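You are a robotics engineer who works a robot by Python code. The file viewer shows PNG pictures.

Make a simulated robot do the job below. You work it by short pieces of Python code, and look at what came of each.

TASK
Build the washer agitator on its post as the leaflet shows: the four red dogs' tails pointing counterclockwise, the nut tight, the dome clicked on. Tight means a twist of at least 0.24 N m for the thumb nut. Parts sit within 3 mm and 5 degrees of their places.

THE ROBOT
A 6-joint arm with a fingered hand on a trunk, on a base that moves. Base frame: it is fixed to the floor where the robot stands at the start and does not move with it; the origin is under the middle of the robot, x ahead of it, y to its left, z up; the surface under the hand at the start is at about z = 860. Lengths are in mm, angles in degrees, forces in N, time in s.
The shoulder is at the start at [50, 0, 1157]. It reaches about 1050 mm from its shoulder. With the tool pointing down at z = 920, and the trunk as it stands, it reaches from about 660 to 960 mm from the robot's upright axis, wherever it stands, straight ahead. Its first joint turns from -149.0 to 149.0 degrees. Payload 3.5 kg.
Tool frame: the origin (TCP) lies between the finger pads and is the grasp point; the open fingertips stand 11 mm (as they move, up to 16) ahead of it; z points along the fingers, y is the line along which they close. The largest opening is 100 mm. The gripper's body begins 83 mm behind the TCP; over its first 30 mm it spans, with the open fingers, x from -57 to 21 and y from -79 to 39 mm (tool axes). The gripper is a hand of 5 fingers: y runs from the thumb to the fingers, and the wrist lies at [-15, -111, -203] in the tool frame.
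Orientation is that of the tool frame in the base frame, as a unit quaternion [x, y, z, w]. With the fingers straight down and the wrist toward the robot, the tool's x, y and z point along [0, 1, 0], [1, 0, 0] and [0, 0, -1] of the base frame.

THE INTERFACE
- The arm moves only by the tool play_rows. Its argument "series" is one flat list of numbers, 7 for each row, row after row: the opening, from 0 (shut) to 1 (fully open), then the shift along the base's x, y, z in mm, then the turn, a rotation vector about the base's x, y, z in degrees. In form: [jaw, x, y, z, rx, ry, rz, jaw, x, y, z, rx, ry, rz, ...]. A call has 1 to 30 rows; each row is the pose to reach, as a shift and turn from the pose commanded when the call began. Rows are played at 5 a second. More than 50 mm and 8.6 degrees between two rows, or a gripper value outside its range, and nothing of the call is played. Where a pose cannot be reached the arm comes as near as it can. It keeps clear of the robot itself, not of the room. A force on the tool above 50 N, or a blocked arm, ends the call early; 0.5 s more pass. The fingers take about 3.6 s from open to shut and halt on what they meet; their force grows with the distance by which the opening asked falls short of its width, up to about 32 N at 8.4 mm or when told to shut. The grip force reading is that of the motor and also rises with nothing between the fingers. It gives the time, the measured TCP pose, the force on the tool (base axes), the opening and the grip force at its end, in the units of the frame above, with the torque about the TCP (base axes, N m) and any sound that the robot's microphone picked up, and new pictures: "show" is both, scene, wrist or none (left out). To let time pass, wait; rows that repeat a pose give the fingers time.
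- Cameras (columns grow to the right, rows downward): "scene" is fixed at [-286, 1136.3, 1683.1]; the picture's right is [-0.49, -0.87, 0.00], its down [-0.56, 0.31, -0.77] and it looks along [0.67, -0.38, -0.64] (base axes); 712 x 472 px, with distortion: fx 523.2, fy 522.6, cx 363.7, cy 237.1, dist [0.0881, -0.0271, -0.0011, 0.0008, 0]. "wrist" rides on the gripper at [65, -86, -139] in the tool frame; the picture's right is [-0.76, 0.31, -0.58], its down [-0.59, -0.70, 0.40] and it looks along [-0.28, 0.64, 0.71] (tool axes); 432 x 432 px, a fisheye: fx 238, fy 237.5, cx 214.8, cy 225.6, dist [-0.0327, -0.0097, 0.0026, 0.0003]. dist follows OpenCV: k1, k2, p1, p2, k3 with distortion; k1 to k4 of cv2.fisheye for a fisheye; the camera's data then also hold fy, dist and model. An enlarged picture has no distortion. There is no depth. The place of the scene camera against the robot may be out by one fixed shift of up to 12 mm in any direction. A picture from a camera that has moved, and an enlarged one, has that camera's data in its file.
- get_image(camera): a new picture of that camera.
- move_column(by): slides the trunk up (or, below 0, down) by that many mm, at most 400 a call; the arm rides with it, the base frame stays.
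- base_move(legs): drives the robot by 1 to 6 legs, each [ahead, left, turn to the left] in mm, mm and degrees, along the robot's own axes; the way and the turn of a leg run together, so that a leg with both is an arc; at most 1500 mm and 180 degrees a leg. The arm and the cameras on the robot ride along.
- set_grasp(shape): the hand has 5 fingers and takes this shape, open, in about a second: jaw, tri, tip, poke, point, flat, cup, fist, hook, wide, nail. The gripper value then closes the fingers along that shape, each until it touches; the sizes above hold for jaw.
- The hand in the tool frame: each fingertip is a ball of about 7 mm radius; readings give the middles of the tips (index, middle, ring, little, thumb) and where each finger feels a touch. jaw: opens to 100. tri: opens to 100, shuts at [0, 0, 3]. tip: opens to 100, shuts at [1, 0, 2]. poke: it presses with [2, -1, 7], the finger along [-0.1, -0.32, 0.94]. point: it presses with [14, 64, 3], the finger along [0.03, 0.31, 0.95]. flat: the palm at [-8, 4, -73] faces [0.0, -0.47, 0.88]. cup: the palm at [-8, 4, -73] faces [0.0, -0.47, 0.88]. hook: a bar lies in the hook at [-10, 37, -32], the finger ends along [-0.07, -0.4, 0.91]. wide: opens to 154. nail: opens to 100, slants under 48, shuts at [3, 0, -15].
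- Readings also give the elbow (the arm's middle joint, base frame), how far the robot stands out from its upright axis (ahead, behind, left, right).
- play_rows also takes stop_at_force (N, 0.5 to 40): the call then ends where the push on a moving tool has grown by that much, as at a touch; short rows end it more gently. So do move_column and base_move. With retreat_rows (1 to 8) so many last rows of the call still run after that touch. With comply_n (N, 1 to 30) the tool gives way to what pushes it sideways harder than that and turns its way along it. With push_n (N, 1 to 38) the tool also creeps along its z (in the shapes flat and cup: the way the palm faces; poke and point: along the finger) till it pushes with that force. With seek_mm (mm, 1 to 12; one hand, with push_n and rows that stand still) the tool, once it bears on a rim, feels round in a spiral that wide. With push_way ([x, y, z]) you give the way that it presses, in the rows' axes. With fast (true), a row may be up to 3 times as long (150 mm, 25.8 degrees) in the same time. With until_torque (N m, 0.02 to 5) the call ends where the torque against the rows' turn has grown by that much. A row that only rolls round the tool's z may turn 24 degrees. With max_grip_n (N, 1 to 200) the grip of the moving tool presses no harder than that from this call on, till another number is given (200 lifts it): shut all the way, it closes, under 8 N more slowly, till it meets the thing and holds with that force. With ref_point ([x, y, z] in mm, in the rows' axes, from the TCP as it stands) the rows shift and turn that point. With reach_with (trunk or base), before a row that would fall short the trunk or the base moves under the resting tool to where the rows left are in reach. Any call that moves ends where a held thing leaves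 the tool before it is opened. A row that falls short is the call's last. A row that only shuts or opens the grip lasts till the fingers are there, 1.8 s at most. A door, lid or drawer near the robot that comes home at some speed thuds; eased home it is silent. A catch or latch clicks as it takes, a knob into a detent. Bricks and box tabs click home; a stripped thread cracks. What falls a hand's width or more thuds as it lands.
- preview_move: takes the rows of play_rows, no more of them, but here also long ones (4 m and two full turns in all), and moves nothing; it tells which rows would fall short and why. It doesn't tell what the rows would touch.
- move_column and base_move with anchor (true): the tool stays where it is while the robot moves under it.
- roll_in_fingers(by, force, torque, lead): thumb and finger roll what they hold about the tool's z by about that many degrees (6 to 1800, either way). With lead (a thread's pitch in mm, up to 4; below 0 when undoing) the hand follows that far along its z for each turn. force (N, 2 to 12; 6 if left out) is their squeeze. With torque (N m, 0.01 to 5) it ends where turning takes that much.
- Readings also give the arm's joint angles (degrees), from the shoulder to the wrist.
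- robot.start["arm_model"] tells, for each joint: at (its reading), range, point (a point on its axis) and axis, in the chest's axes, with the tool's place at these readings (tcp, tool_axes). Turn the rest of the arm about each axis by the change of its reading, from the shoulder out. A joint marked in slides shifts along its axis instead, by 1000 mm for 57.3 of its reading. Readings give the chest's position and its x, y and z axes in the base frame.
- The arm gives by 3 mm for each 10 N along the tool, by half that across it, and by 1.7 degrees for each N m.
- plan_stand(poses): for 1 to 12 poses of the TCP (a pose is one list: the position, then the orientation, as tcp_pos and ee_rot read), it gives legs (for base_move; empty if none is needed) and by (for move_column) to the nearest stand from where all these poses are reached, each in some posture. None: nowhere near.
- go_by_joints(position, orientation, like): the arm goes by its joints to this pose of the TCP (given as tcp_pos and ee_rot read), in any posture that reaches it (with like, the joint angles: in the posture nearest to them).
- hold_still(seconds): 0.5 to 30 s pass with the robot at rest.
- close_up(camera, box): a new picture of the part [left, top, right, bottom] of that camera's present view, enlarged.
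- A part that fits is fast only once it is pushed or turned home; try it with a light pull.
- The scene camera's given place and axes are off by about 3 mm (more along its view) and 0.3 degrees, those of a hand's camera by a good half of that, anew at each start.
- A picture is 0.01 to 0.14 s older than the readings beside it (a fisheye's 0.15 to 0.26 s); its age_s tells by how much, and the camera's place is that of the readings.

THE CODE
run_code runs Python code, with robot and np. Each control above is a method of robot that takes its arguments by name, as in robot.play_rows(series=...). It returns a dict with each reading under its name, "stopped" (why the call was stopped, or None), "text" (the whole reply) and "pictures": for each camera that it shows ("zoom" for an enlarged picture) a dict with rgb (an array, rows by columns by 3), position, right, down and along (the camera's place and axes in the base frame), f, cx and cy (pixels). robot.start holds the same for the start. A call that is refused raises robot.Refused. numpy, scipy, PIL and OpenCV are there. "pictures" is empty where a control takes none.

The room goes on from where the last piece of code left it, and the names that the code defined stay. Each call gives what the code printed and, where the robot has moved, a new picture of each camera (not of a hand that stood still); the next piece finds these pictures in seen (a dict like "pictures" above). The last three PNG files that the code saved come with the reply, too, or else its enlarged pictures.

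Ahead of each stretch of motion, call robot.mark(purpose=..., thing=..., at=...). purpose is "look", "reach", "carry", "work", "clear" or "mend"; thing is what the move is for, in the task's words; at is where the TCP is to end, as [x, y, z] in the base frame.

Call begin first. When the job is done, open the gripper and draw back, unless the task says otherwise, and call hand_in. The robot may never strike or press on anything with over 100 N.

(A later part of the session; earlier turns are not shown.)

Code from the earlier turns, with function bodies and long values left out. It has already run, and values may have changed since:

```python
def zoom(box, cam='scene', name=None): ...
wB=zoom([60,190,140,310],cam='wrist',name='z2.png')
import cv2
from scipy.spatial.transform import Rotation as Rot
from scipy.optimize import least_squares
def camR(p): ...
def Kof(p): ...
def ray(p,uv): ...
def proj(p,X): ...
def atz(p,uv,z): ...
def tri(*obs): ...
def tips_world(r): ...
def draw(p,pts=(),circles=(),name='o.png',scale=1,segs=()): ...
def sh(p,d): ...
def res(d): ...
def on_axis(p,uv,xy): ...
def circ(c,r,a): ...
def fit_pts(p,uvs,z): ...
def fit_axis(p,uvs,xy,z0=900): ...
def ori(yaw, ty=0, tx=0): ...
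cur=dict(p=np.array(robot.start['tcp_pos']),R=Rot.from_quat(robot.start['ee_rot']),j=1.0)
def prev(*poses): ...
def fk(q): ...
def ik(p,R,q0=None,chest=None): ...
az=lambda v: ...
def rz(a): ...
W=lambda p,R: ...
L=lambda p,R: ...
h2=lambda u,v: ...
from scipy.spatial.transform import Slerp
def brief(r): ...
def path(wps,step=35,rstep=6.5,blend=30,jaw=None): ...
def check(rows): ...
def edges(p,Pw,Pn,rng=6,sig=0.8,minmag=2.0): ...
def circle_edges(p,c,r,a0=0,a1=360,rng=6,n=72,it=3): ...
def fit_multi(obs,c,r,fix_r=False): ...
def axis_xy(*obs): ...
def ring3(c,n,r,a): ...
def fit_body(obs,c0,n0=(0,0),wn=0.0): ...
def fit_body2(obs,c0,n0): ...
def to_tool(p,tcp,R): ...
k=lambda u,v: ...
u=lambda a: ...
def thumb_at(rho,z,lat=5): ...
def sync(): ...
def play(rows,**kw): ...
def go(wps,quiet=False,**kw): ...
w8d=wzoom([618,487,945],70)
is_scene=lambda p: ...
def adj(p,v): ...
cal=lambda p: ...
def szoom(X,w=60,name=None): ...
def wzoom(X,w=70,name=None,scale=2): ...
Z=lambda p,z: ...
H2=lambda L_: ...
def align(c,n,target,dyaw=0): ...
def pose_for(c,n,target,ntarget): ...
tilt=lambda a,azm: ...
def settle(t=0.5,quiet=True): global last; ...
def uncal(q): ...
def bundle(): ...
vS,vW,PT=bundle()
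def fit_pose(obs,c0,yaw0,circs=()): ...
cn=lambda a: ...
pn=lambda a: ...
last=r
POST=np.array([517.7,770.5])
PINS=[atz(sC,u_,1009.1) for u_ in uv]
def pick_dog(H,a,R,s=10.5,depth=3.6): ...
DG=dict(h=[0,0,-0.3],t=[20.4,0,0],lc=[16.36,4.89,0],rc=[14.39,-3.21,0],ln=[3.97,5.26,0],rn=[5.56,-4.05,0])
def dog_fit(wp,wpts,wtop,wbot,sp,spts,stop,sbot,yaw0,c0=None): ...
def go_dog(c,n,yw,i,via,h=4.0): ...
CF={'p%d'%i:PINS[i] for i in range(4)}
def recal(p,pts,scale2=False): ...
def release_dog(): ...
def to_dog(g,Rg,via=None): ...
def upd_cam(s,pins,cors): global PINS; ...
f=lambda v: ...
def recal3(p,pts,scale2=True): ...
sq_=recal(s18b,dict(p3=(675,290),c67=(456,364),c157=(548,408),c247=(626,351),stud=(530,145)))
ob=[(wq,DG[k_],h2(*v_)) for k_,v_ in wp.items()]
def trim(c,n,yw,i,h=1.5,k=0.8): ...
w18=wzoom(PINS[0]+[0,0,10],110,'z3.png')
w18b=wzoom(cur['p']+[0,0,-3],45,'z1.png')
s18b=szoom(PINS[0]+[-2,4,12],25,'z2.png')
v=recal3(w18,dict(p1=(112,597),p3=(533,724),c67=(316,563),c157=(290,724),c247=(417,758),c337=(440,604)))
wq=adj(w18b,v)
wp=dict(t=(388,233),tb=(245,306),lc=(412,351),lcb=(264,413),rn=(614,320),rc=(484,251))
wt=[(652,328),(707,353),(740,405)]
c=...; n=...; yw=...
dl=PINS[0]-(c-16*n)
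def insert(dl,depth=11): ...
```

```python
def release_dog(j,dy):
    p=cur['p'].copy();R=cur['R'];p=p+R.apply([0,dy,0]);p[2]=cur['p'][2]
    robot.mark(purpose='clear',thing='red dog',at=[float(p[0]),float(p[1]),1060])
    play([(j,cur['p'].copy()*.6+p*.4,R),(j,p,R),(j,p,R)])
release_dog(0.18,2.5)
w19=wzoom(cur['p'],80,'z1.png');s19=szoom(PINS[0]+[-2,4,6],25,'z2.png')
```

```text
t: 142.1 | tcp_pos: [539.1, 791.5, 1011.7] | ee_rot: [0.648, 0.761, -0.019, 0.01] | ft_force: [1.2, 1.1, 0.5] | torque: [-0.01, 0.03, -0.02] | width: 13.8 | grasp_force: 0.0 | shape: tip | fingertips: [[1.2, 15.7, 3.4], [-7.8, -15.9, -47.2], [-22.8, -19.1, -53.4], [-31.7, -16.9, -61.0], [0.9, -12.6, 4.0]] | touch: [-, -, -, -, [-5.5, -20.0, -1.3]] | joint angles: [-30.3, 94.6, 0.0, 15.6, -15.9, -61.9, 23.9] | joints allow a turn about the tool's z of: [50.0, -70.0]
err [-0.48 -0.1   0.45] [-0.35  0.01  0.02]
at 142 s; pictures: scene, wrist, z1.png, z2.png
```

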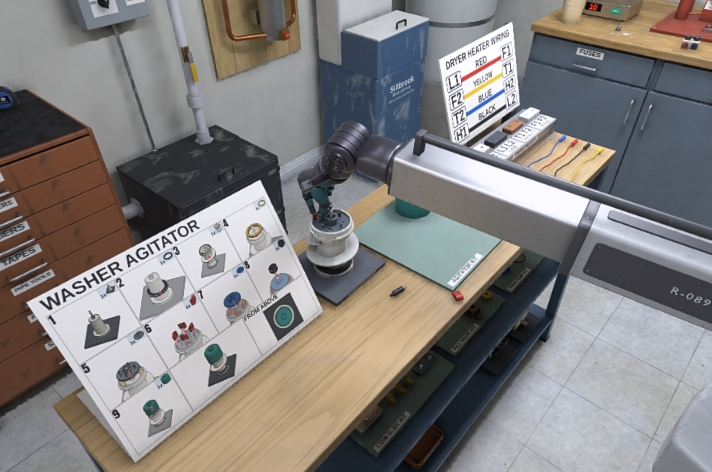

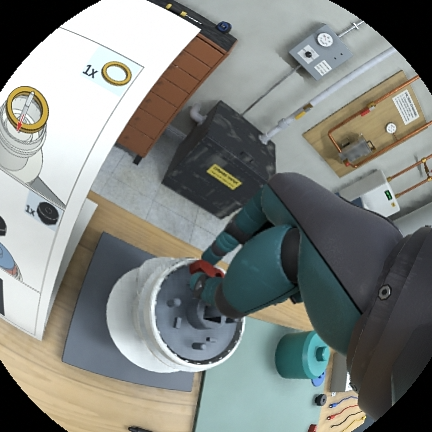

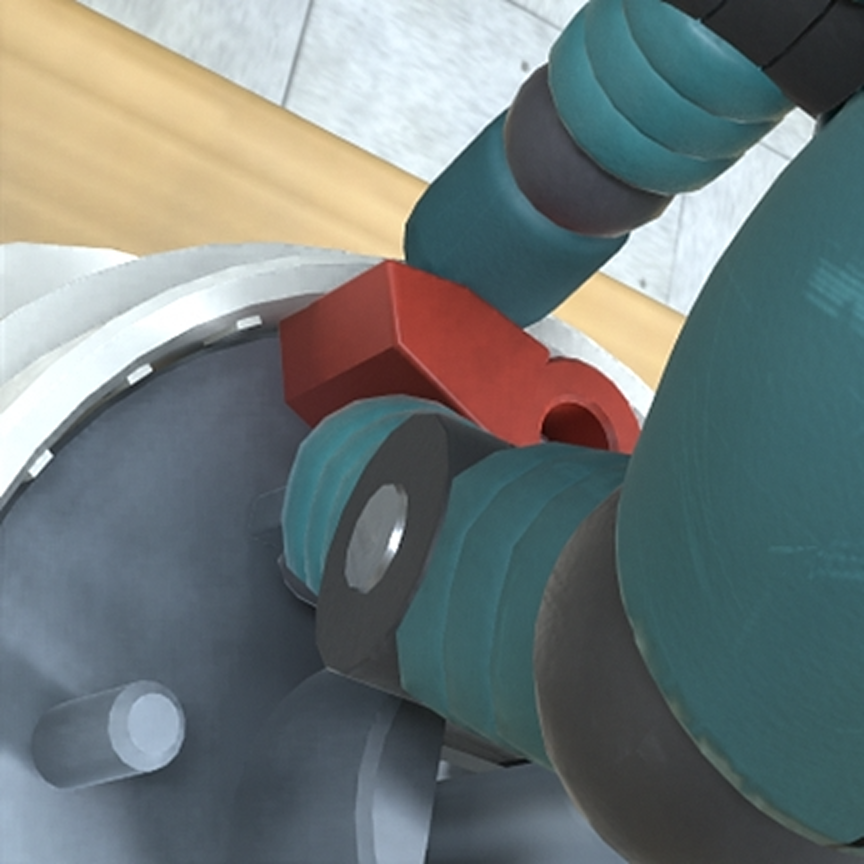

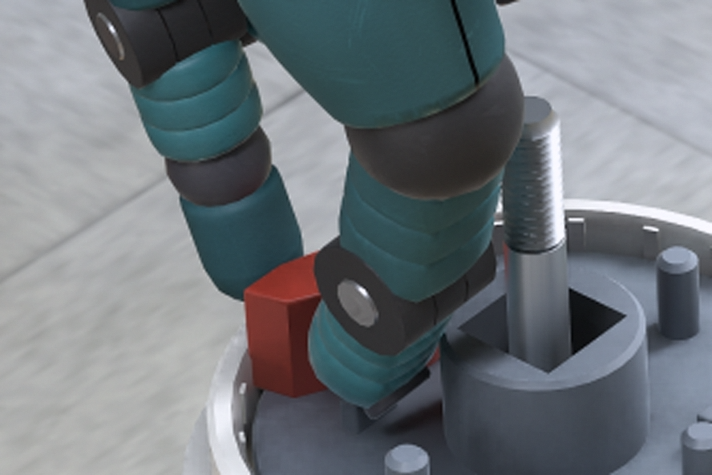

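```python
T=atz(w19,h2(391,261),1013);N_=atz(w19,h2(549,352),1013);Lc=atz(w19,h2(396,345),1013);print('yaw',az(T-N_)-az(np.array(DG['t'])-DG['rn']),az(Lc-N_)-az(np.array(DG['lc'])-DG['rn']))
z6=zoom([172,318,205,342]);draw(z6,name='z1.png',scale=2)
z7=zoom([220,298,253,322]);draw(z7,name='z2.png',scale=2)
```

```text
yaw 91.03101633635704 91.07155458787791
at 142 s; pictures: z1.png, z2.png
```

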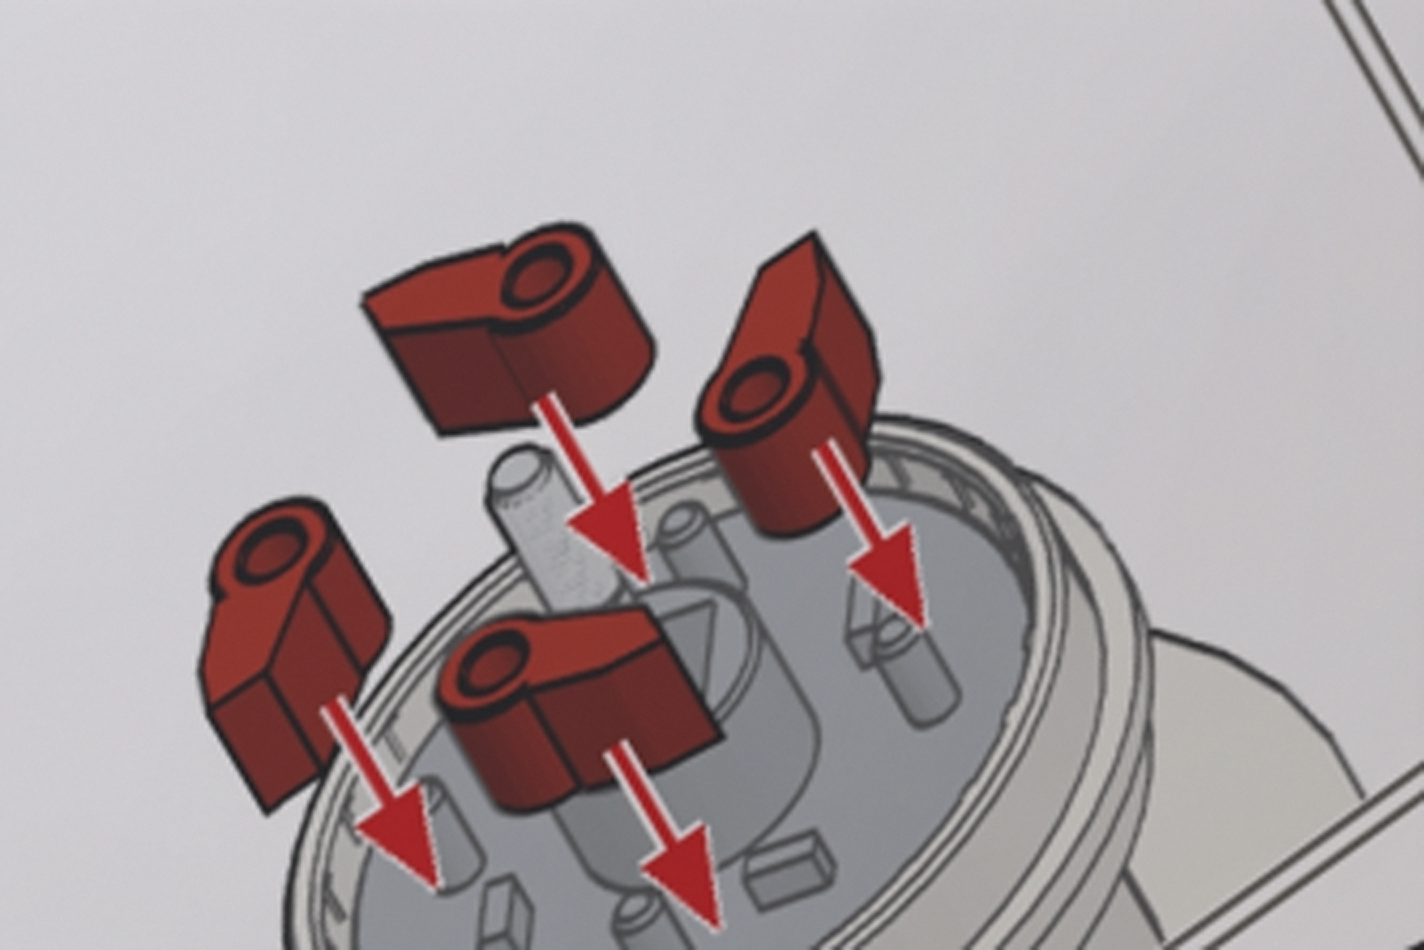

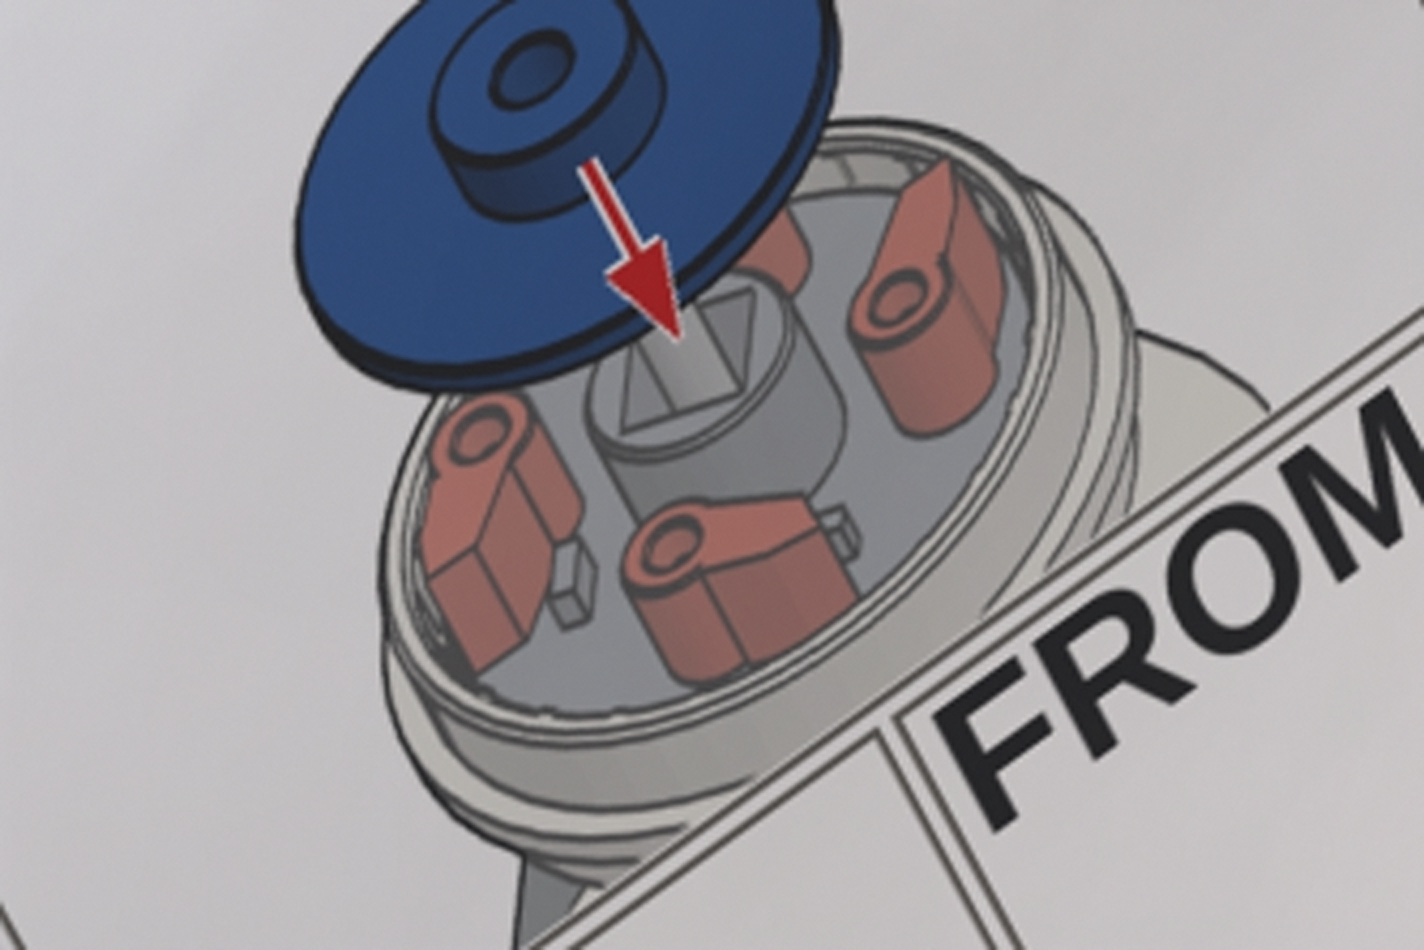

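```python
ho=np.float32([(755,391),(538,276),(270,551),(492,663)]);tp=np.float32([(814,236),(365,301),(209,706),(661,637)])
Hm=cv2.getPerspectiveTransform(ho,np.float32([27.15*u(a)[:2] for a in (0,90,180,270)]))
T4=cv2.perspectiveTransform(tp[None],Hm)[0]
for a,t in zip((0,90,180,270),T4): d=t-27.15*u(a)[:2];print((az(d)-a)%360,np.linalg.norm(d),np.linalg.norm(t))
```

```text
76.63151466897015 20.528573475117966 37.63347
77.28957938733171 20.081009167796807 37.15216
75.80060476038182 20.13163985431131 37.55731
76.74811410237163 20.090956991605662 37.29407
at 142 s; pictures: none, as the robot has not moved
```

```python
R=cur['R'];p0=cur['p'].copy();ex=R.apply([1,0,0]);ey=R.apply([0,1,0]);ex[2]=0;ey[2]=0
p=p0+2.5*ex-2.0*ey+[0,0,1.5]
robot.mark(purpose='mend',thing='red dog',at=[float(v) for v in p])
r=play([(0.125,p0+2.5*ex+[0,0,1.5],R),(0.125,p,R)]);settle()
w19=wzoom(cur['p'],80,'z1.png');s19=szoom(PINS[0]+[-2,4,6],25,'z2.png')
```

```text
t: 143.0 | tcp_pos: [535.3, 794.1, 1012.8] | ee_rot: [0.648, 0.761, -0.019, 0.01] | ft_force: [-0.6, 0.0, 1.1] | torque: [-0.03, -0.01, -0.02] | width: 12.1 | grasp_force: 0.1 | shape: tip | fingertips: [[1.3, 13.8, 3.9], [-8.1, -12.3, -33.7], [-22.9, -16.2, -42.4], [-33.2, -16.0, -50.7], [-0.2, -14.4, 3.5]] | joint angles: [-30.6, 94.8, 0.0, 15.6, -16.0, -62.1, 24.1] | joints allow a turn about the tool's z of: [50.0, -70.0]
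err [-1.9   0.36  0.05] [-0.35  0.01  0.02]
at 143 s; pictures: scene, wrist, z1.png, z2.png
```

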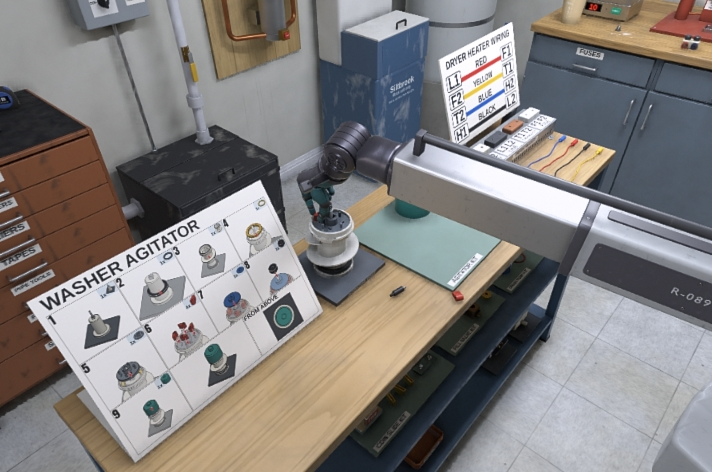

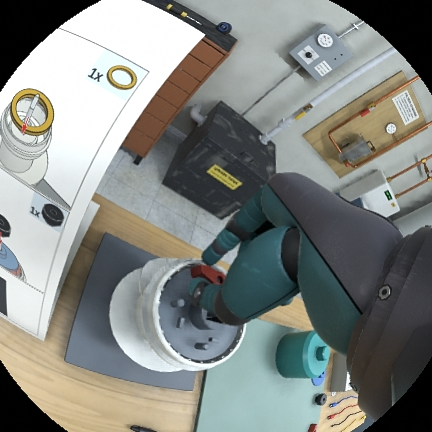

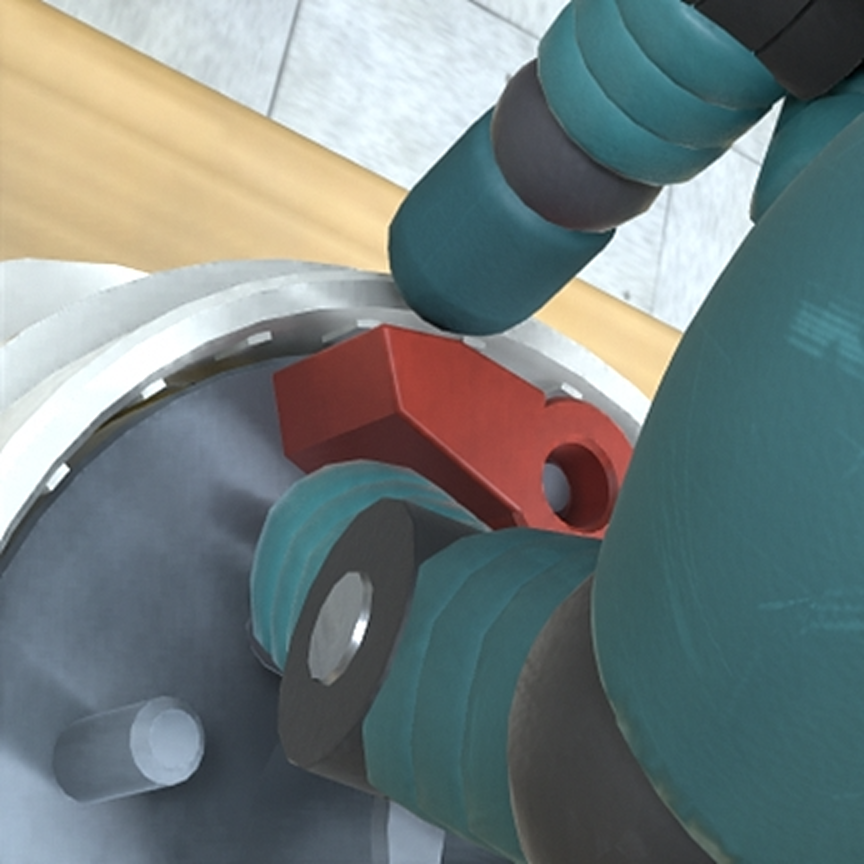

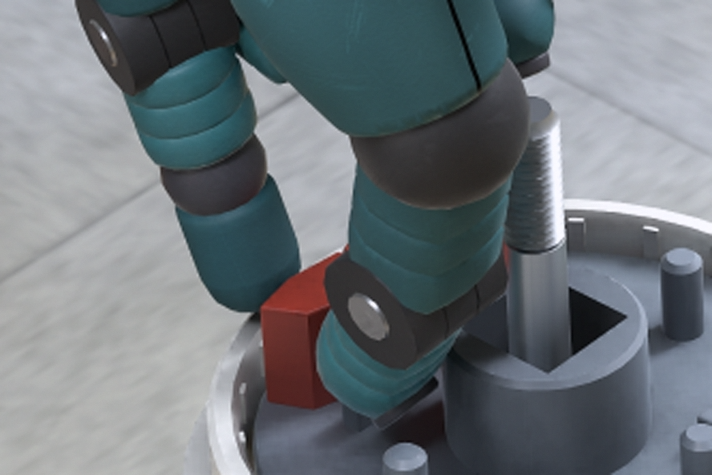

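```python
T=atz(w19,h2(384,324),1013);H=atz(w19,h2(579,484),1013);print('yaw',az(T-H))
q=cal(w8d);hF=atz(q,h2(588,752),885.3);aF=az(atz(q,h2(551,612),885.3)-hF);print(hF,aF,PT['dF'])
q=cal(wB);print(az(atz(q,(299,69),885.3)-atz(q,(326,81),885.3)))
hF=PT['dF'];g=hF+11.5*u(aF);RF=ori(aF-90+1.5)
d=PT['knob']-g;print('dome in tool',RF.inv().apply(d),'blue',RF.inv().apply(PT['blue']-g),ik(g,RF))
```

```text
yaw 95.82554896929898
[688.8  393.83 885.3 ] 96.13156858636282 [687.74 393.88 885.05]
103.33989060027126
dome in tool [ 89.18 -55.43 -66.36] blue [-40.06 -63.86   1.86] (array([  0.76,  85.15,   0.  ,  17.97,   6.67, -48.59, -11.06]), True)
at 143 s; pictures: none, as the robot has not moved
```

```python
def to_dog(g,Rg,via=None,j0=None):
    p=cur['p'].copy();R=cur['R'];sl=Slerp([0,1],Rot.concatenate([R,Rg]));j0=cur['j']
    robot.mark(purpose='reach',thing='red dog',at=[float(g[0]),float(g[1]),884])
    rows=path([(p+[0,0,25],R),(Z(p,1068),R),(Z(p+0.45*(g-p),1060) if via is None else via,sl(0.45)),(Z(g,975),Rg),(Z(g,903),Rg)],step=33,rstep=7,blend=14)
    rows=[(j0 if i<3 else 0.26,a,b) for i,(j,a,b) in enumerate(rows)];assert check(rows)
    play(rows,quiet=True);settle(quiet=False)
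aF=101;RF=ori(aF-90+1.5);to_dog(hF+11.5*u(aF),RF)
w16=wzoom(hF+6*u(aF),70,'z1.png');sD=szoom(np.r_[POST,1010],55,'z3.png')
```

```text
18 rows; bad [] min [-30.69  86.46   0.    15.2  -15.78 -65.46 -17.96] max [  1.42  98.89   0.    18.01  10.73 -50.72  23.94]
t: 147.9 | tcp_pos: [685.3, 405.7, 903.8] | ee_rot: [0.624, 0.781, -0.002, 0.001] | ft_force: [0.1, 0.2, 0.2] | mean force: [0.19, 0.14, -0.09] | torque: [-0.01, -0.02, -0.03] | width: 24.0 | grasp_force: 0.0 | shape: tip | fingertips: [[0.1, 20.3, 4.6], [-8.8, -12.4, -32.8], [-23.2, -16.6, -41.3], [-32.6, -15.9, -49.4], [-0.2, -20.3, 3.1]] | joint angles: [1.5, 86.4, 0.0, 18.0, 10.6, -51.0, -18.2]
at 148 s; pictures: scene, wrist, z1.png, z3.png
```

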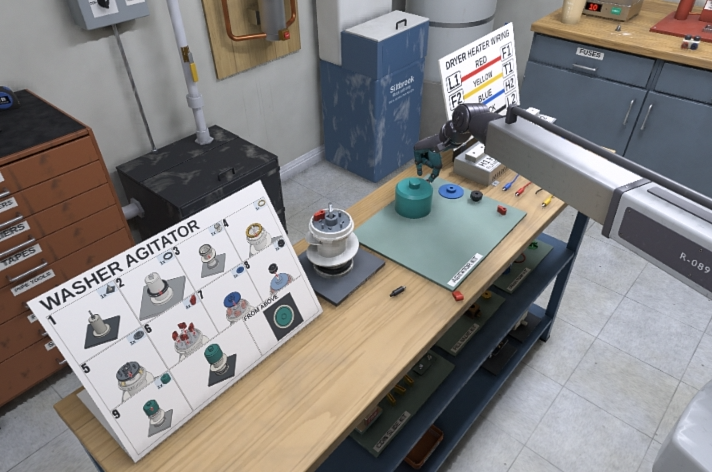

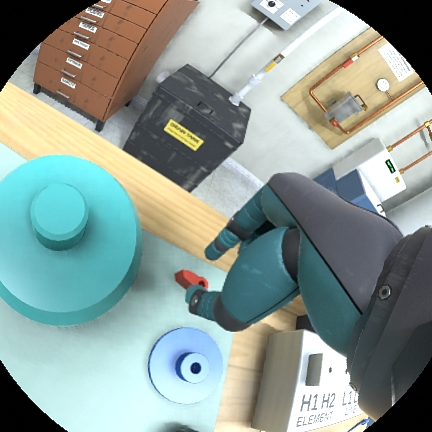

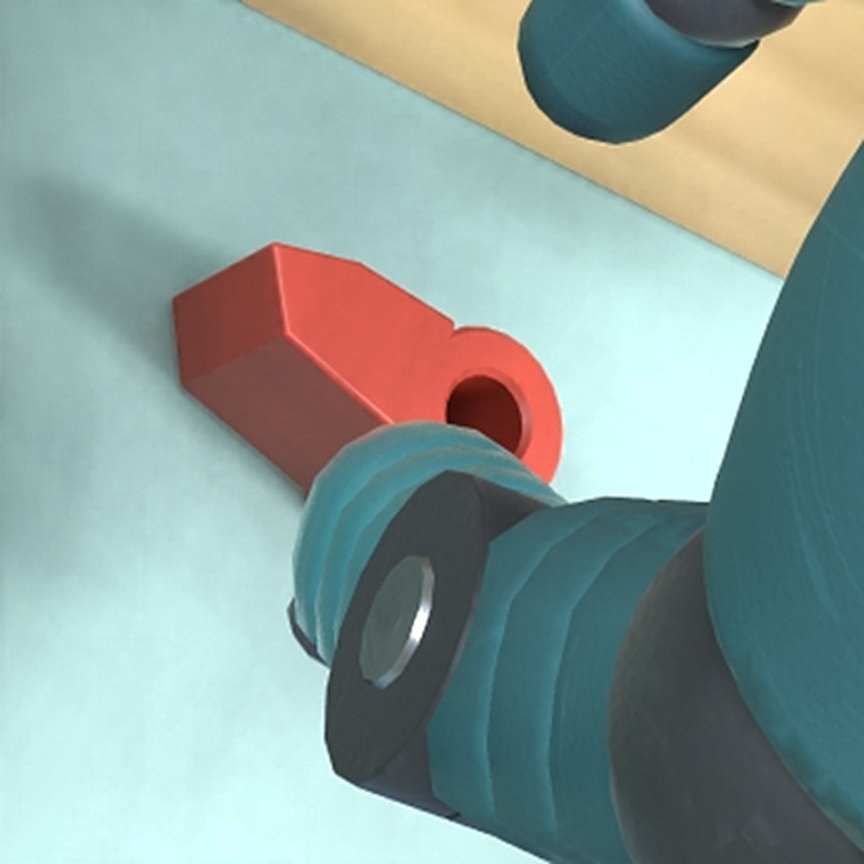

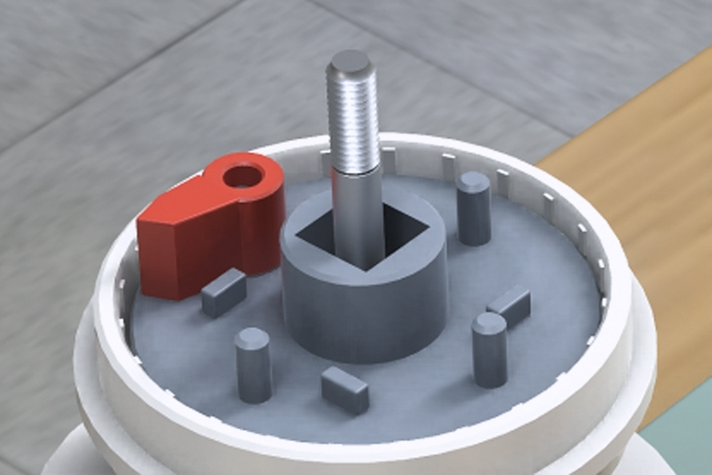

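```python
upd_cam(sD,{1:(251.5,334),2:(489,319),3:(473,178.5)},dict(c67=(295,234),c157=(366,271),c247=(430,227)))
H=atz(sD,(242.5,174.5),1012.7);print('dog0',H,az(atz(sD,(136,221),1013)-H),az(PINS[3]-PINS[1])+90)
ob=[(w16,DG[k_],h2(*v)) for k_,v in dict(t=(274,242),tb=(172,299),lc=(287,334),lcb=(182,387),rc=(359,262),rn=(454,321),h=(486,419)).items()]
f=lambda v:np.concatenate([proj(w16,np.r_[v[:2],885.4]+rz(v[2]).apply(X))[0]-uv for _,X,uv in ob]);s=least_squares(f,[hF[0],hF[1],aF]);print(s.x,np.std(s.fun))
wBl=wzoom(PT['blue'],80);wKn=wzoom(PT['knob'],80)
H=np.r_[s.x[:2],885.4];aF=s.x[2];RF=ori(aF-90+1.5);g=pick_dog(H,aF,RF,s=12,depth=3.8)
robot.mark(purpose='carry',thing='red dog',at=[497,790,1014])
r=play([(0,g+[0,0,d],RF) for d in (6,20,42,62,72)],quiet=True)
w17=wzoom(cur['p'],70,'z1.png');s17=szoom(cur['p']+[0,0,0],30,'z2.png')
```

```text
[array([ 543.22,  780.94, 1009.1 ]), array([ 507.73,  795.1 , 1009.1 ]), array([ 492.47,  759.95, 1009.1 ]), array([ 527.48,  744.79, 1009.1 ])]
dog0 [ 542.77  779.57 1012.7 ] 99.01541164609841 21.440567667425526
[687.78 392.86  97.84] 0.9354249431116671
t: 151.7 | tcp_pos: [686.5, 401.9, 883.5] | ee_rot: [0.645, 0.764, -0.003, 0.001] | ft_force: [0.6, 0.0, -0.4] | mean force: [-0.08, 0.03, 0.08] | torque: [0.01, -0.01, -0.01] | width: 11.0 | grasp_force: 6.6 | shape: tip | fingertips: [[1.5, 14.6, 3.2], [-9.3, -12.6, -36.1], [-23.0, -18.4, -49.1], [-31.4, -18.1, -59.3], [1.5, -6.6, 2.5]] | touch: [[-0.6, 8.5, 2.6], -, -, -, [-0.2, -1.1, 2.8]] | joint angles: [1.2, 85.0, 0.0, 18.1, 8.4, -49.0, -14.4] | joints allow a turn about the tool's z of: [50.0, -20.0]
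err [-0.1  -1.66  0.3 ] [-0.34  0.14  0.32]
at 153 s; pictures: scene, wrist, z1.png, z2.png
```

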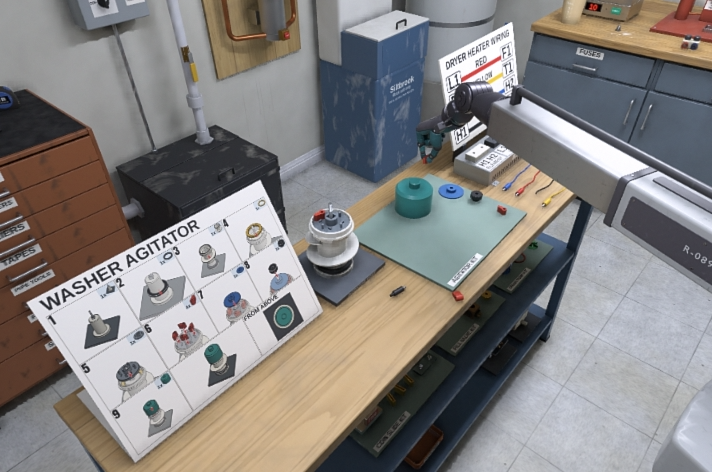

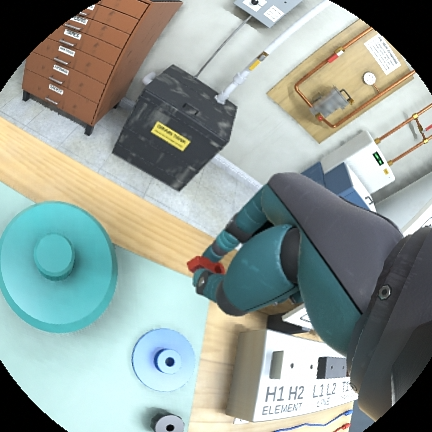

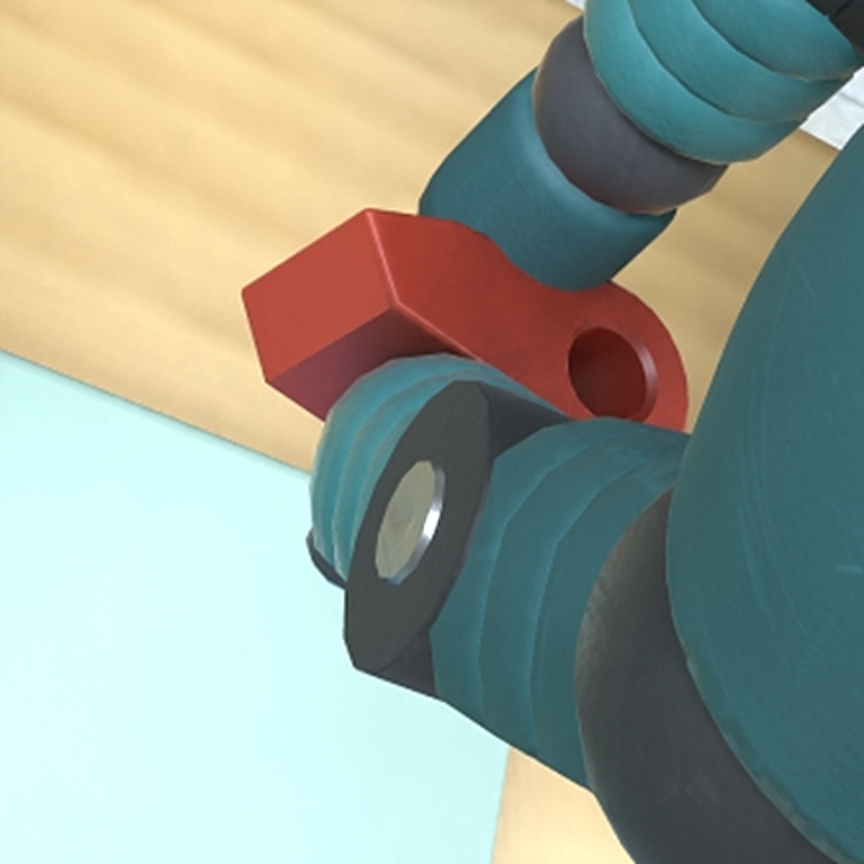

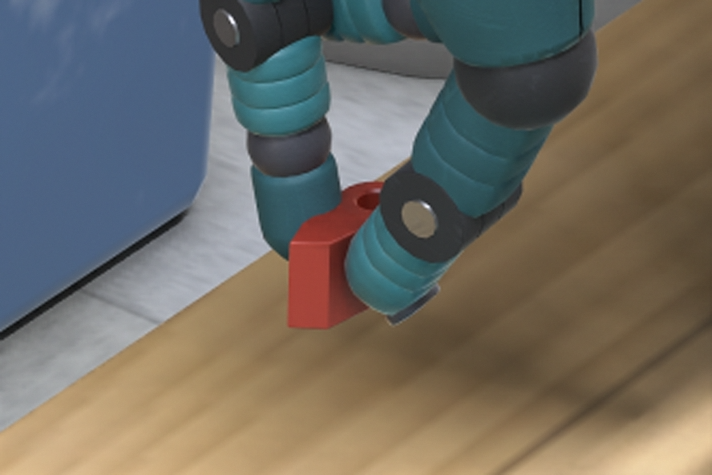

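```python
wp=dict(t=(366,209),tb=(241,293),lc=(393,302),lcb=(267,383),h=(613,374));spn=dict(t=(290,240),tb=(288,326),lc=(330,242),lcb=(328,329),h=(373,201))
c,n,yw=dog_fit(w17,wp,[(620,284),(665,322),(688,390)],[],s17,spn,[],[],105)
CA=21.5
def go_dog(c,n,yw,i,via,h=4.5,dry=False):
    tg=PINS[i]+[0,0,16+h];ya=CA+90*i+76.6;p,R=align(c,n,tg,(ya-yw+180)%360-180);print(p,az(R.apply([0,1,0])),ik(p,R),ik(p+[0,0,45],R))
    if dry: return
    sl=Slerp([0,1],Rot.concatenate([cur['R'],R]));p0=cur['p'].copy();out=(p-np.r_[POST,0]);out[2]=0;out/=np.linalg.norm(out)
    robot.mark(purpose='carry',thing='red dog',at=[float(p[0]),float(p[1]),float(p[2]-12)])
    r=go([(v_,sl(f_)) for v_,f_ in via]+[(p+12*out+[0,0,45],R),(p+[0,0,12],R),(p,R)],step=32,rstep=7,blend=14,quiet=True)
    settle(quiet=False)
go_dog(c,n,yw,1,None,dry=True)
```

```text
top [696.28 393.59 958.22] tilt [4.23 1.17] yaw 102.4 rms 0.25 bottom [695.09 393.27 942.27] tool [-10.35   8.24  -2.42] [0.15 4.01]
[ 498.36  787.29 1026.04] 94.97191439248326 (array([-20.64,  94.56,   0.  ,  17.85,  39.88, -83.49, -74.84]), True) (array([-20.65,  97.79,   0.  ,  18.12,  39.69, -85.97, -72.76]), True)
at 153 s; pictures: none, as the robot has not moved
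```

```python
go_dog(c,n,yw,1,[([600,480,1030],0.3),([510,640,1075],0.72)])
w18=wzoom(PINS[1]+[0,0,10],110,'z3.png');w18b=wzoom(cur['p']+[0,0,-3],55,'z1.png');s18b=szoom(PINS[1]+[2,-8,10],25,'z2.png')
```

```text
[ 498.36  787.29 1026.04] 94.97191439248326 (array([-20.64,  94.56,   0.  ,  17.85,  39.88, -83.49, -74.84]), True) (array([-20.65,  97.79,   0.  ,  18.12,  39.69, -85.97, -72.76]), True)
18 rows; bad [] min [-21.11  90.77   0.    13.71   9.85 -85.2  -74.84] max [  0.82  99.04   0.    17.87  39.88 -54.76 -16.32]
t: 157.8 | tcp_pos: [497.8, 787.6, 1026.2] | ee_rot: [-0.044, 0.998, 0.037, -0.003] | ft_force: [-0.7, 0.9, 0.3] | mean force: [-0.21, -0.03, -0.06] | torque: [-0.03, 0.01, -0.01] | width: 6.9 | grasp_force: 6.3 | shape: tip | fingertips: [[1.5, 14.6, 3.2], [-7.4, -14.9, -48.4], [-21.9, -18.8, -54.9], [-32.4, -16.9, -62.5], [-0.5, -5.8, 3.6]] | touch: [[-0.2, 8.3, 2.6], -, -, -, [0.1, -1.0, 2.9]] | joint angles: [-20.5, 94.6, 0.0, 17.8, 39.9, -83.5, -75.2]
at 158 s; pictures: scene, wrist, z3.png, z1.png, z2.png
```

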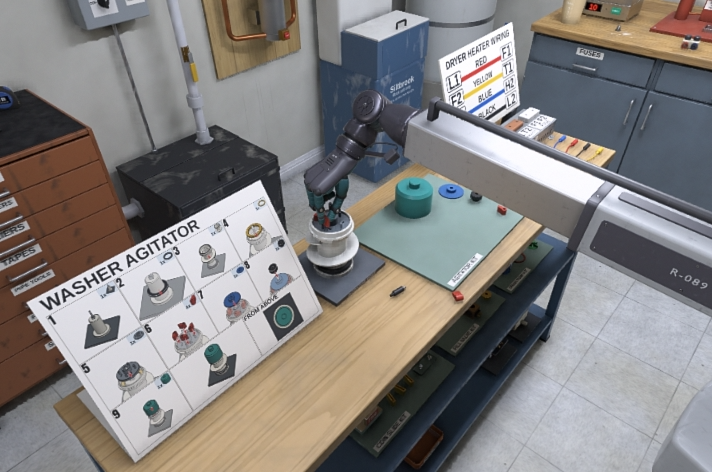

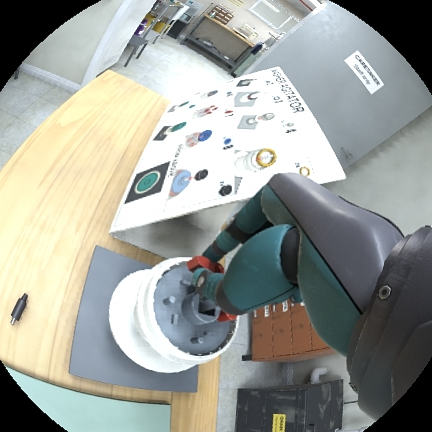

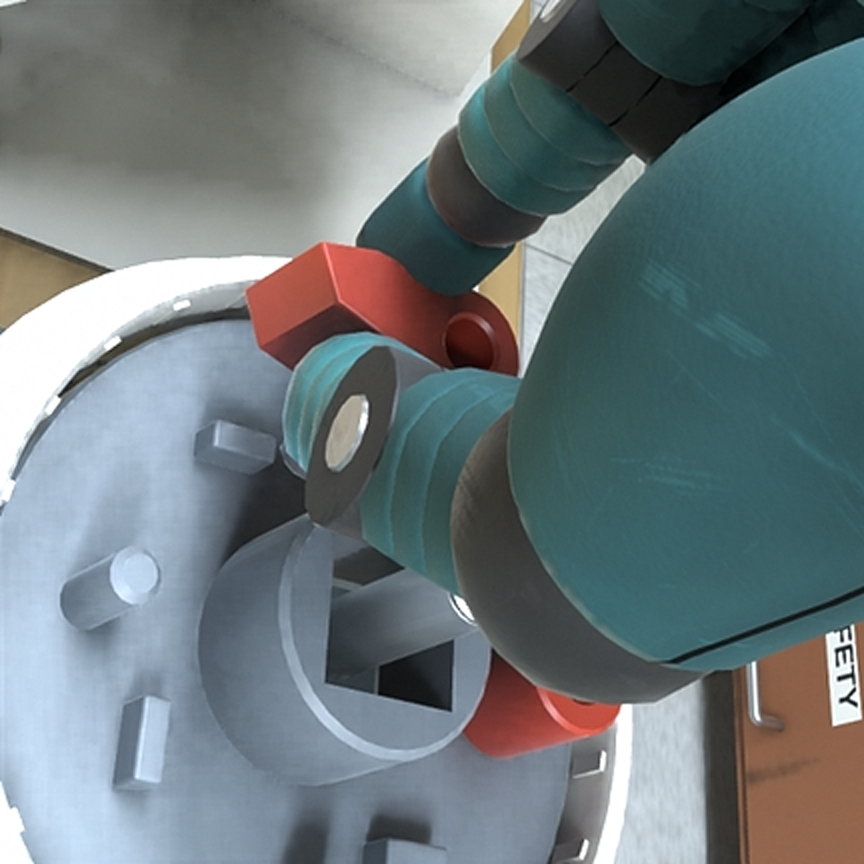

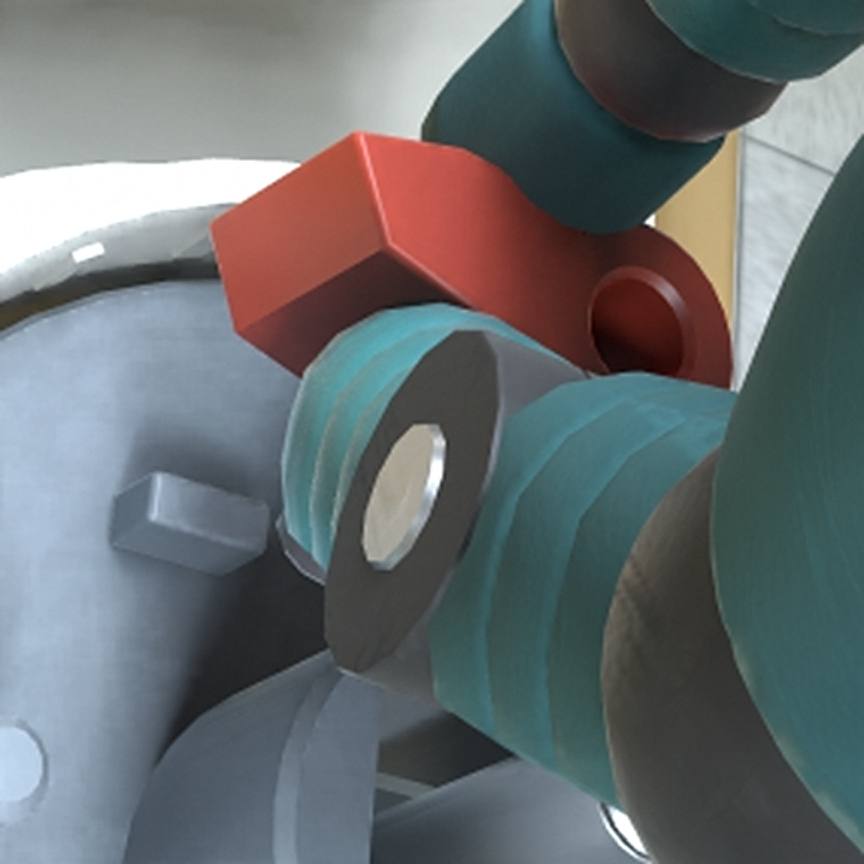

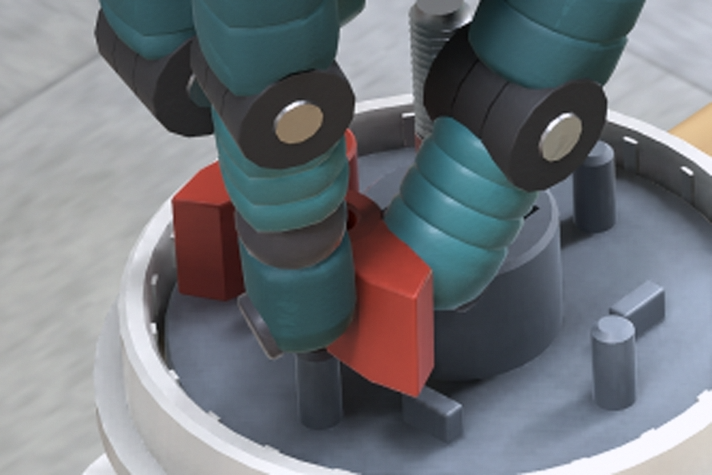

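```python
v=recal3(w18,dict(p2=(138,572),c247=(326,682),c337=(453,711)))
wq=adj(w18b,v);sq_=recal(s18b,dict(p2=(613,326),c247=(540,208)))
wp=dict(t=(358,131),tb=(208,228),lc=(389,243),lcb=(235,334),h=(640,324));wt=[(650,226),(700,271),(732,360)]
c,n,yw=dog_fit(wq,wp,wt,[],sq_,dict(t=(416,298),tb=(420,397),lc=(431,266),lcb=(435,365),rc=(360,280),ln=(382,220)),[],[],188)
print(PINS[1]-(c-16*n))
```

```text
recal [0.84 1.45 1.21] [ 0.81 -0.07 -0.31 -0.23 -0.52  0.31  0.85]
recal [-0.12 -0.08] [ 0.34 -1.55 -0.34  1.57]
top [ 506.96  792.62 1028.58] tilt [ 1.02 -0.08] yaw 185.9 rms 0.27 bottom [ 506.68  792.65 1012.59] tool [-9.56  4.37 -2.09] [-0.85  4.08]
[ 1.05  2.45 -3.49]
at 158 s; pictures: none, as the robot has not moved
```

```python
def trim(c,n,yw,i,h=1.5,k=0.8):
    n2=np.r_[n[:2]*k,1.];n2/=np.linalg.norm(n2);ya=CA+90*i+76.6
    p,R=align(c-16*n,n2,PINS[i]+[0,0,h],(ya-yw+180)%360-180);p0=cur['p'].copy();sl=Slerp([0,1],Rot.concatenate([cur['R'],R]))
    play([(0,p0+(p-p0)*[.7,.7,.3],sl(.7)),(0,p,R)],quiet=True);settle()
trim(c,n,yw,1)
w18=wzoom(PINS[1]+[0,0,10],110,'z3.png');w18b=wzoom(cur['p']+[0,0,-3],55,'z1.png');s18b=szoom(PINS[1]+[2,-8,10],25,'z2.png')
```

```text
at 159 s; pictures: scene, wrist, z3.png, z1.png, z2.png
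```

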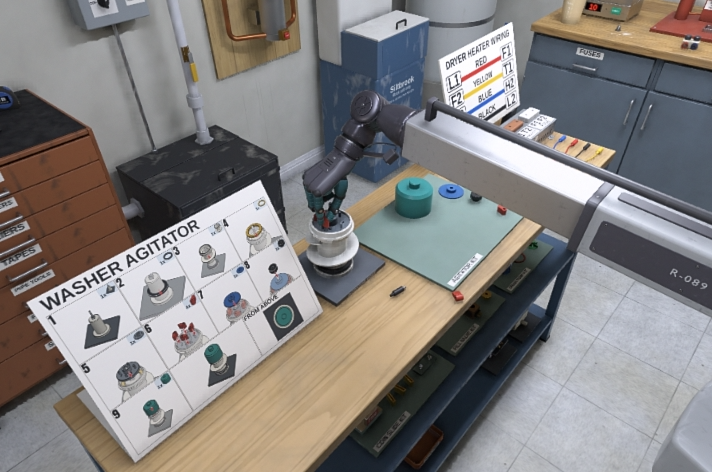

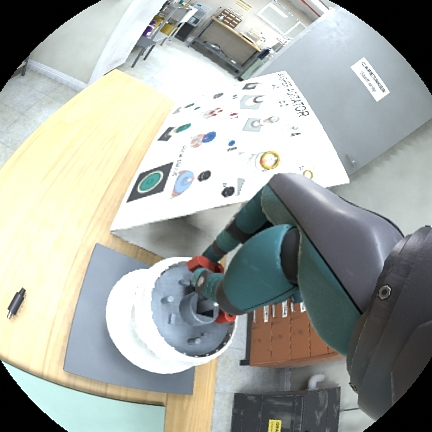

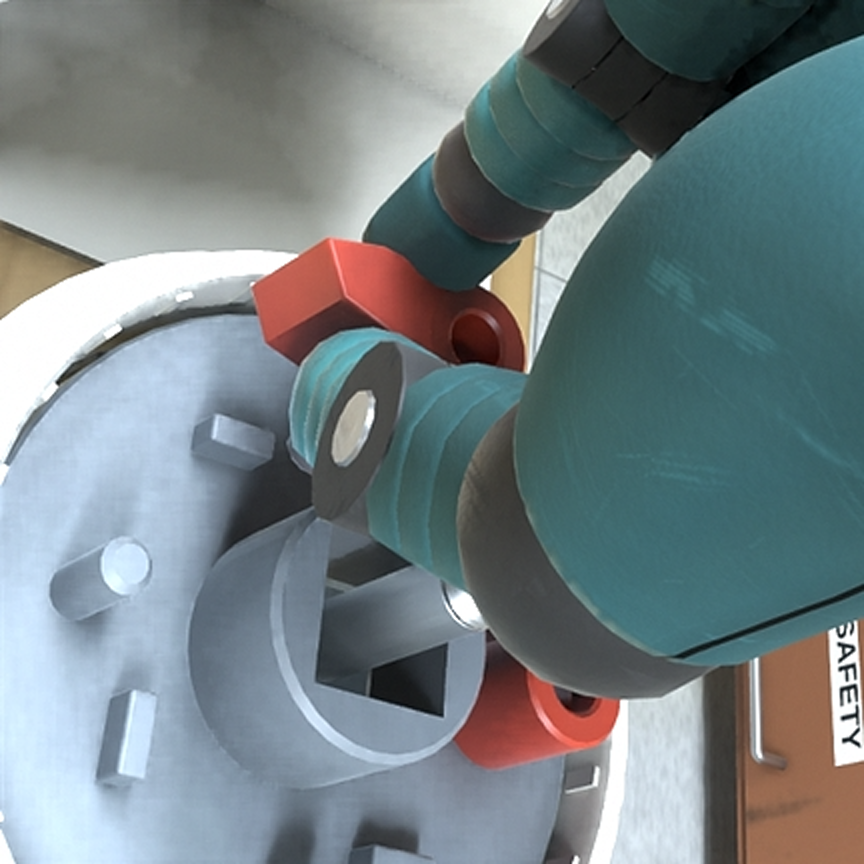

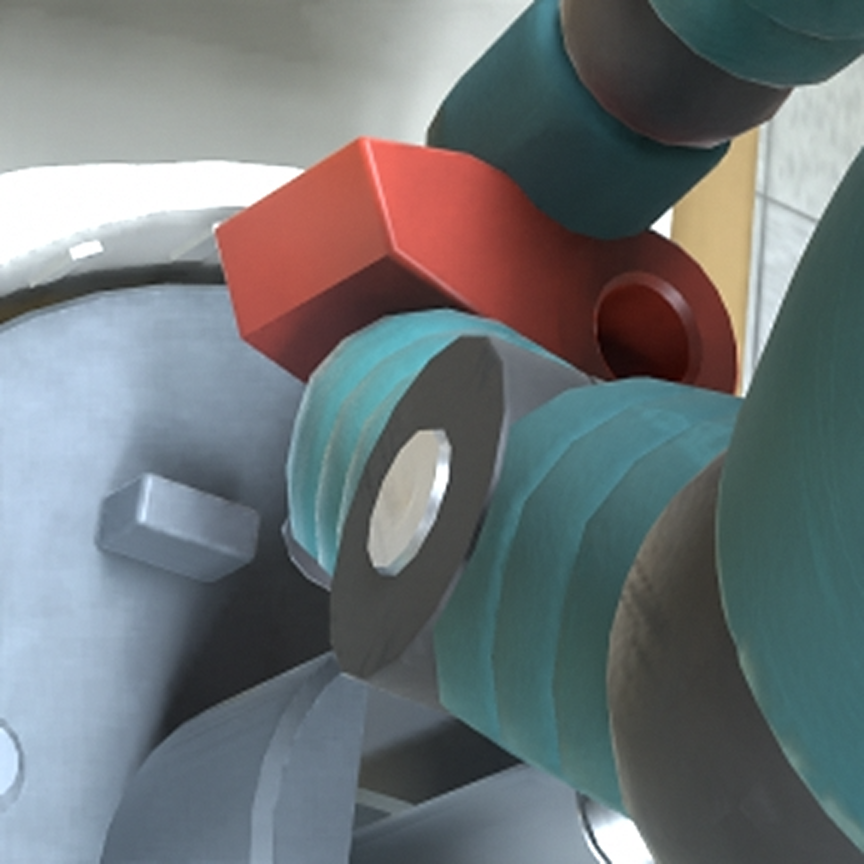

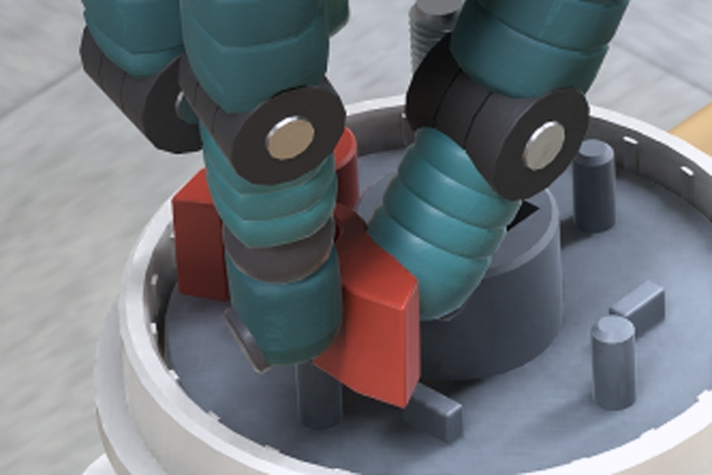

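```python
v=recal3(w18,dict(p2=(128,564),c247=(315,683),c337=(444,717)))
wq=adj(w18b,v)
wp=dict(t=(363,137),tb=(214,233),lc=(395,248),lcb=(241,340),h=(646,329));wt=[(656,231),(706,276),(738,365)]
c,n,yw=dog_fit(wq,wp,wt,[],s18b,dict(t=(403,310),tb=(405,409),lc=(418,279),lcb=(421,376),rc=(346,291),ln=(368,231)),[],[],188)
dl=PINS[1]-(c-16*n);print(dl)
if np.hypot(*dl[:2])<1.3:
    insert(dl,depth=8)
    w19=wzoom(cur['p'],80,'z1.png');s19=szoom(PINS[1]+[2,-8,6],25,'z2.png')
```

```text
recal [-0.89  1.06  1.27] [ 0.88 -0.19 -0.24 -0.42 -0.67  0.63  0.89]
top [ 507.63  794.52 1027.15] tilt [-0.3  -0.57] yaw 187.2 rms 0.29 bottom [ 507.71  794.68 1011.15] tool [-9.25  4.36 -2.15] [-0.12  3.69]
[ 0.01  0.42 -2.05]
t: 161.1 | tcp_pos: [498.8, 789.3, 1020.4] | ee_rot: [-0.063, 0.997, 0.037, 0.002] | ft_force: [-0.2, 1.0, -0.9] | torque: [0.0, 0.0, 0.02] | width: 13.6 | grasp_force: 6.7 | shape: tip | fingertips: [[0.8, 13.0, 3.7], [-7.4, -14.9, -48.4], [-21.9, -18.8, -54.9], [-32.4, -16.9, -62.5], [1.1, -7.3, 3.2]] | touch: [[0.9, 8.7, 2.6], -, -, -, [-1.1, -2.9, 3.0]] | joint angles: [-20.6, 94.2, 0.0, 17.9, 40.1, -84.0, -77.4] | joints allow a turn about the tool's z of: [160.0, 0.0] | stopped in row 7: the force on the tool changed by as much as was asked; the commanded pose now lies on the row's line, as far along as the tool got
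err [-0.62 -0.54  0.  ] [ 0.01 -0.16  0.05]
at 162 s; pictures: scene, wrist, z1.png, z2.png
```

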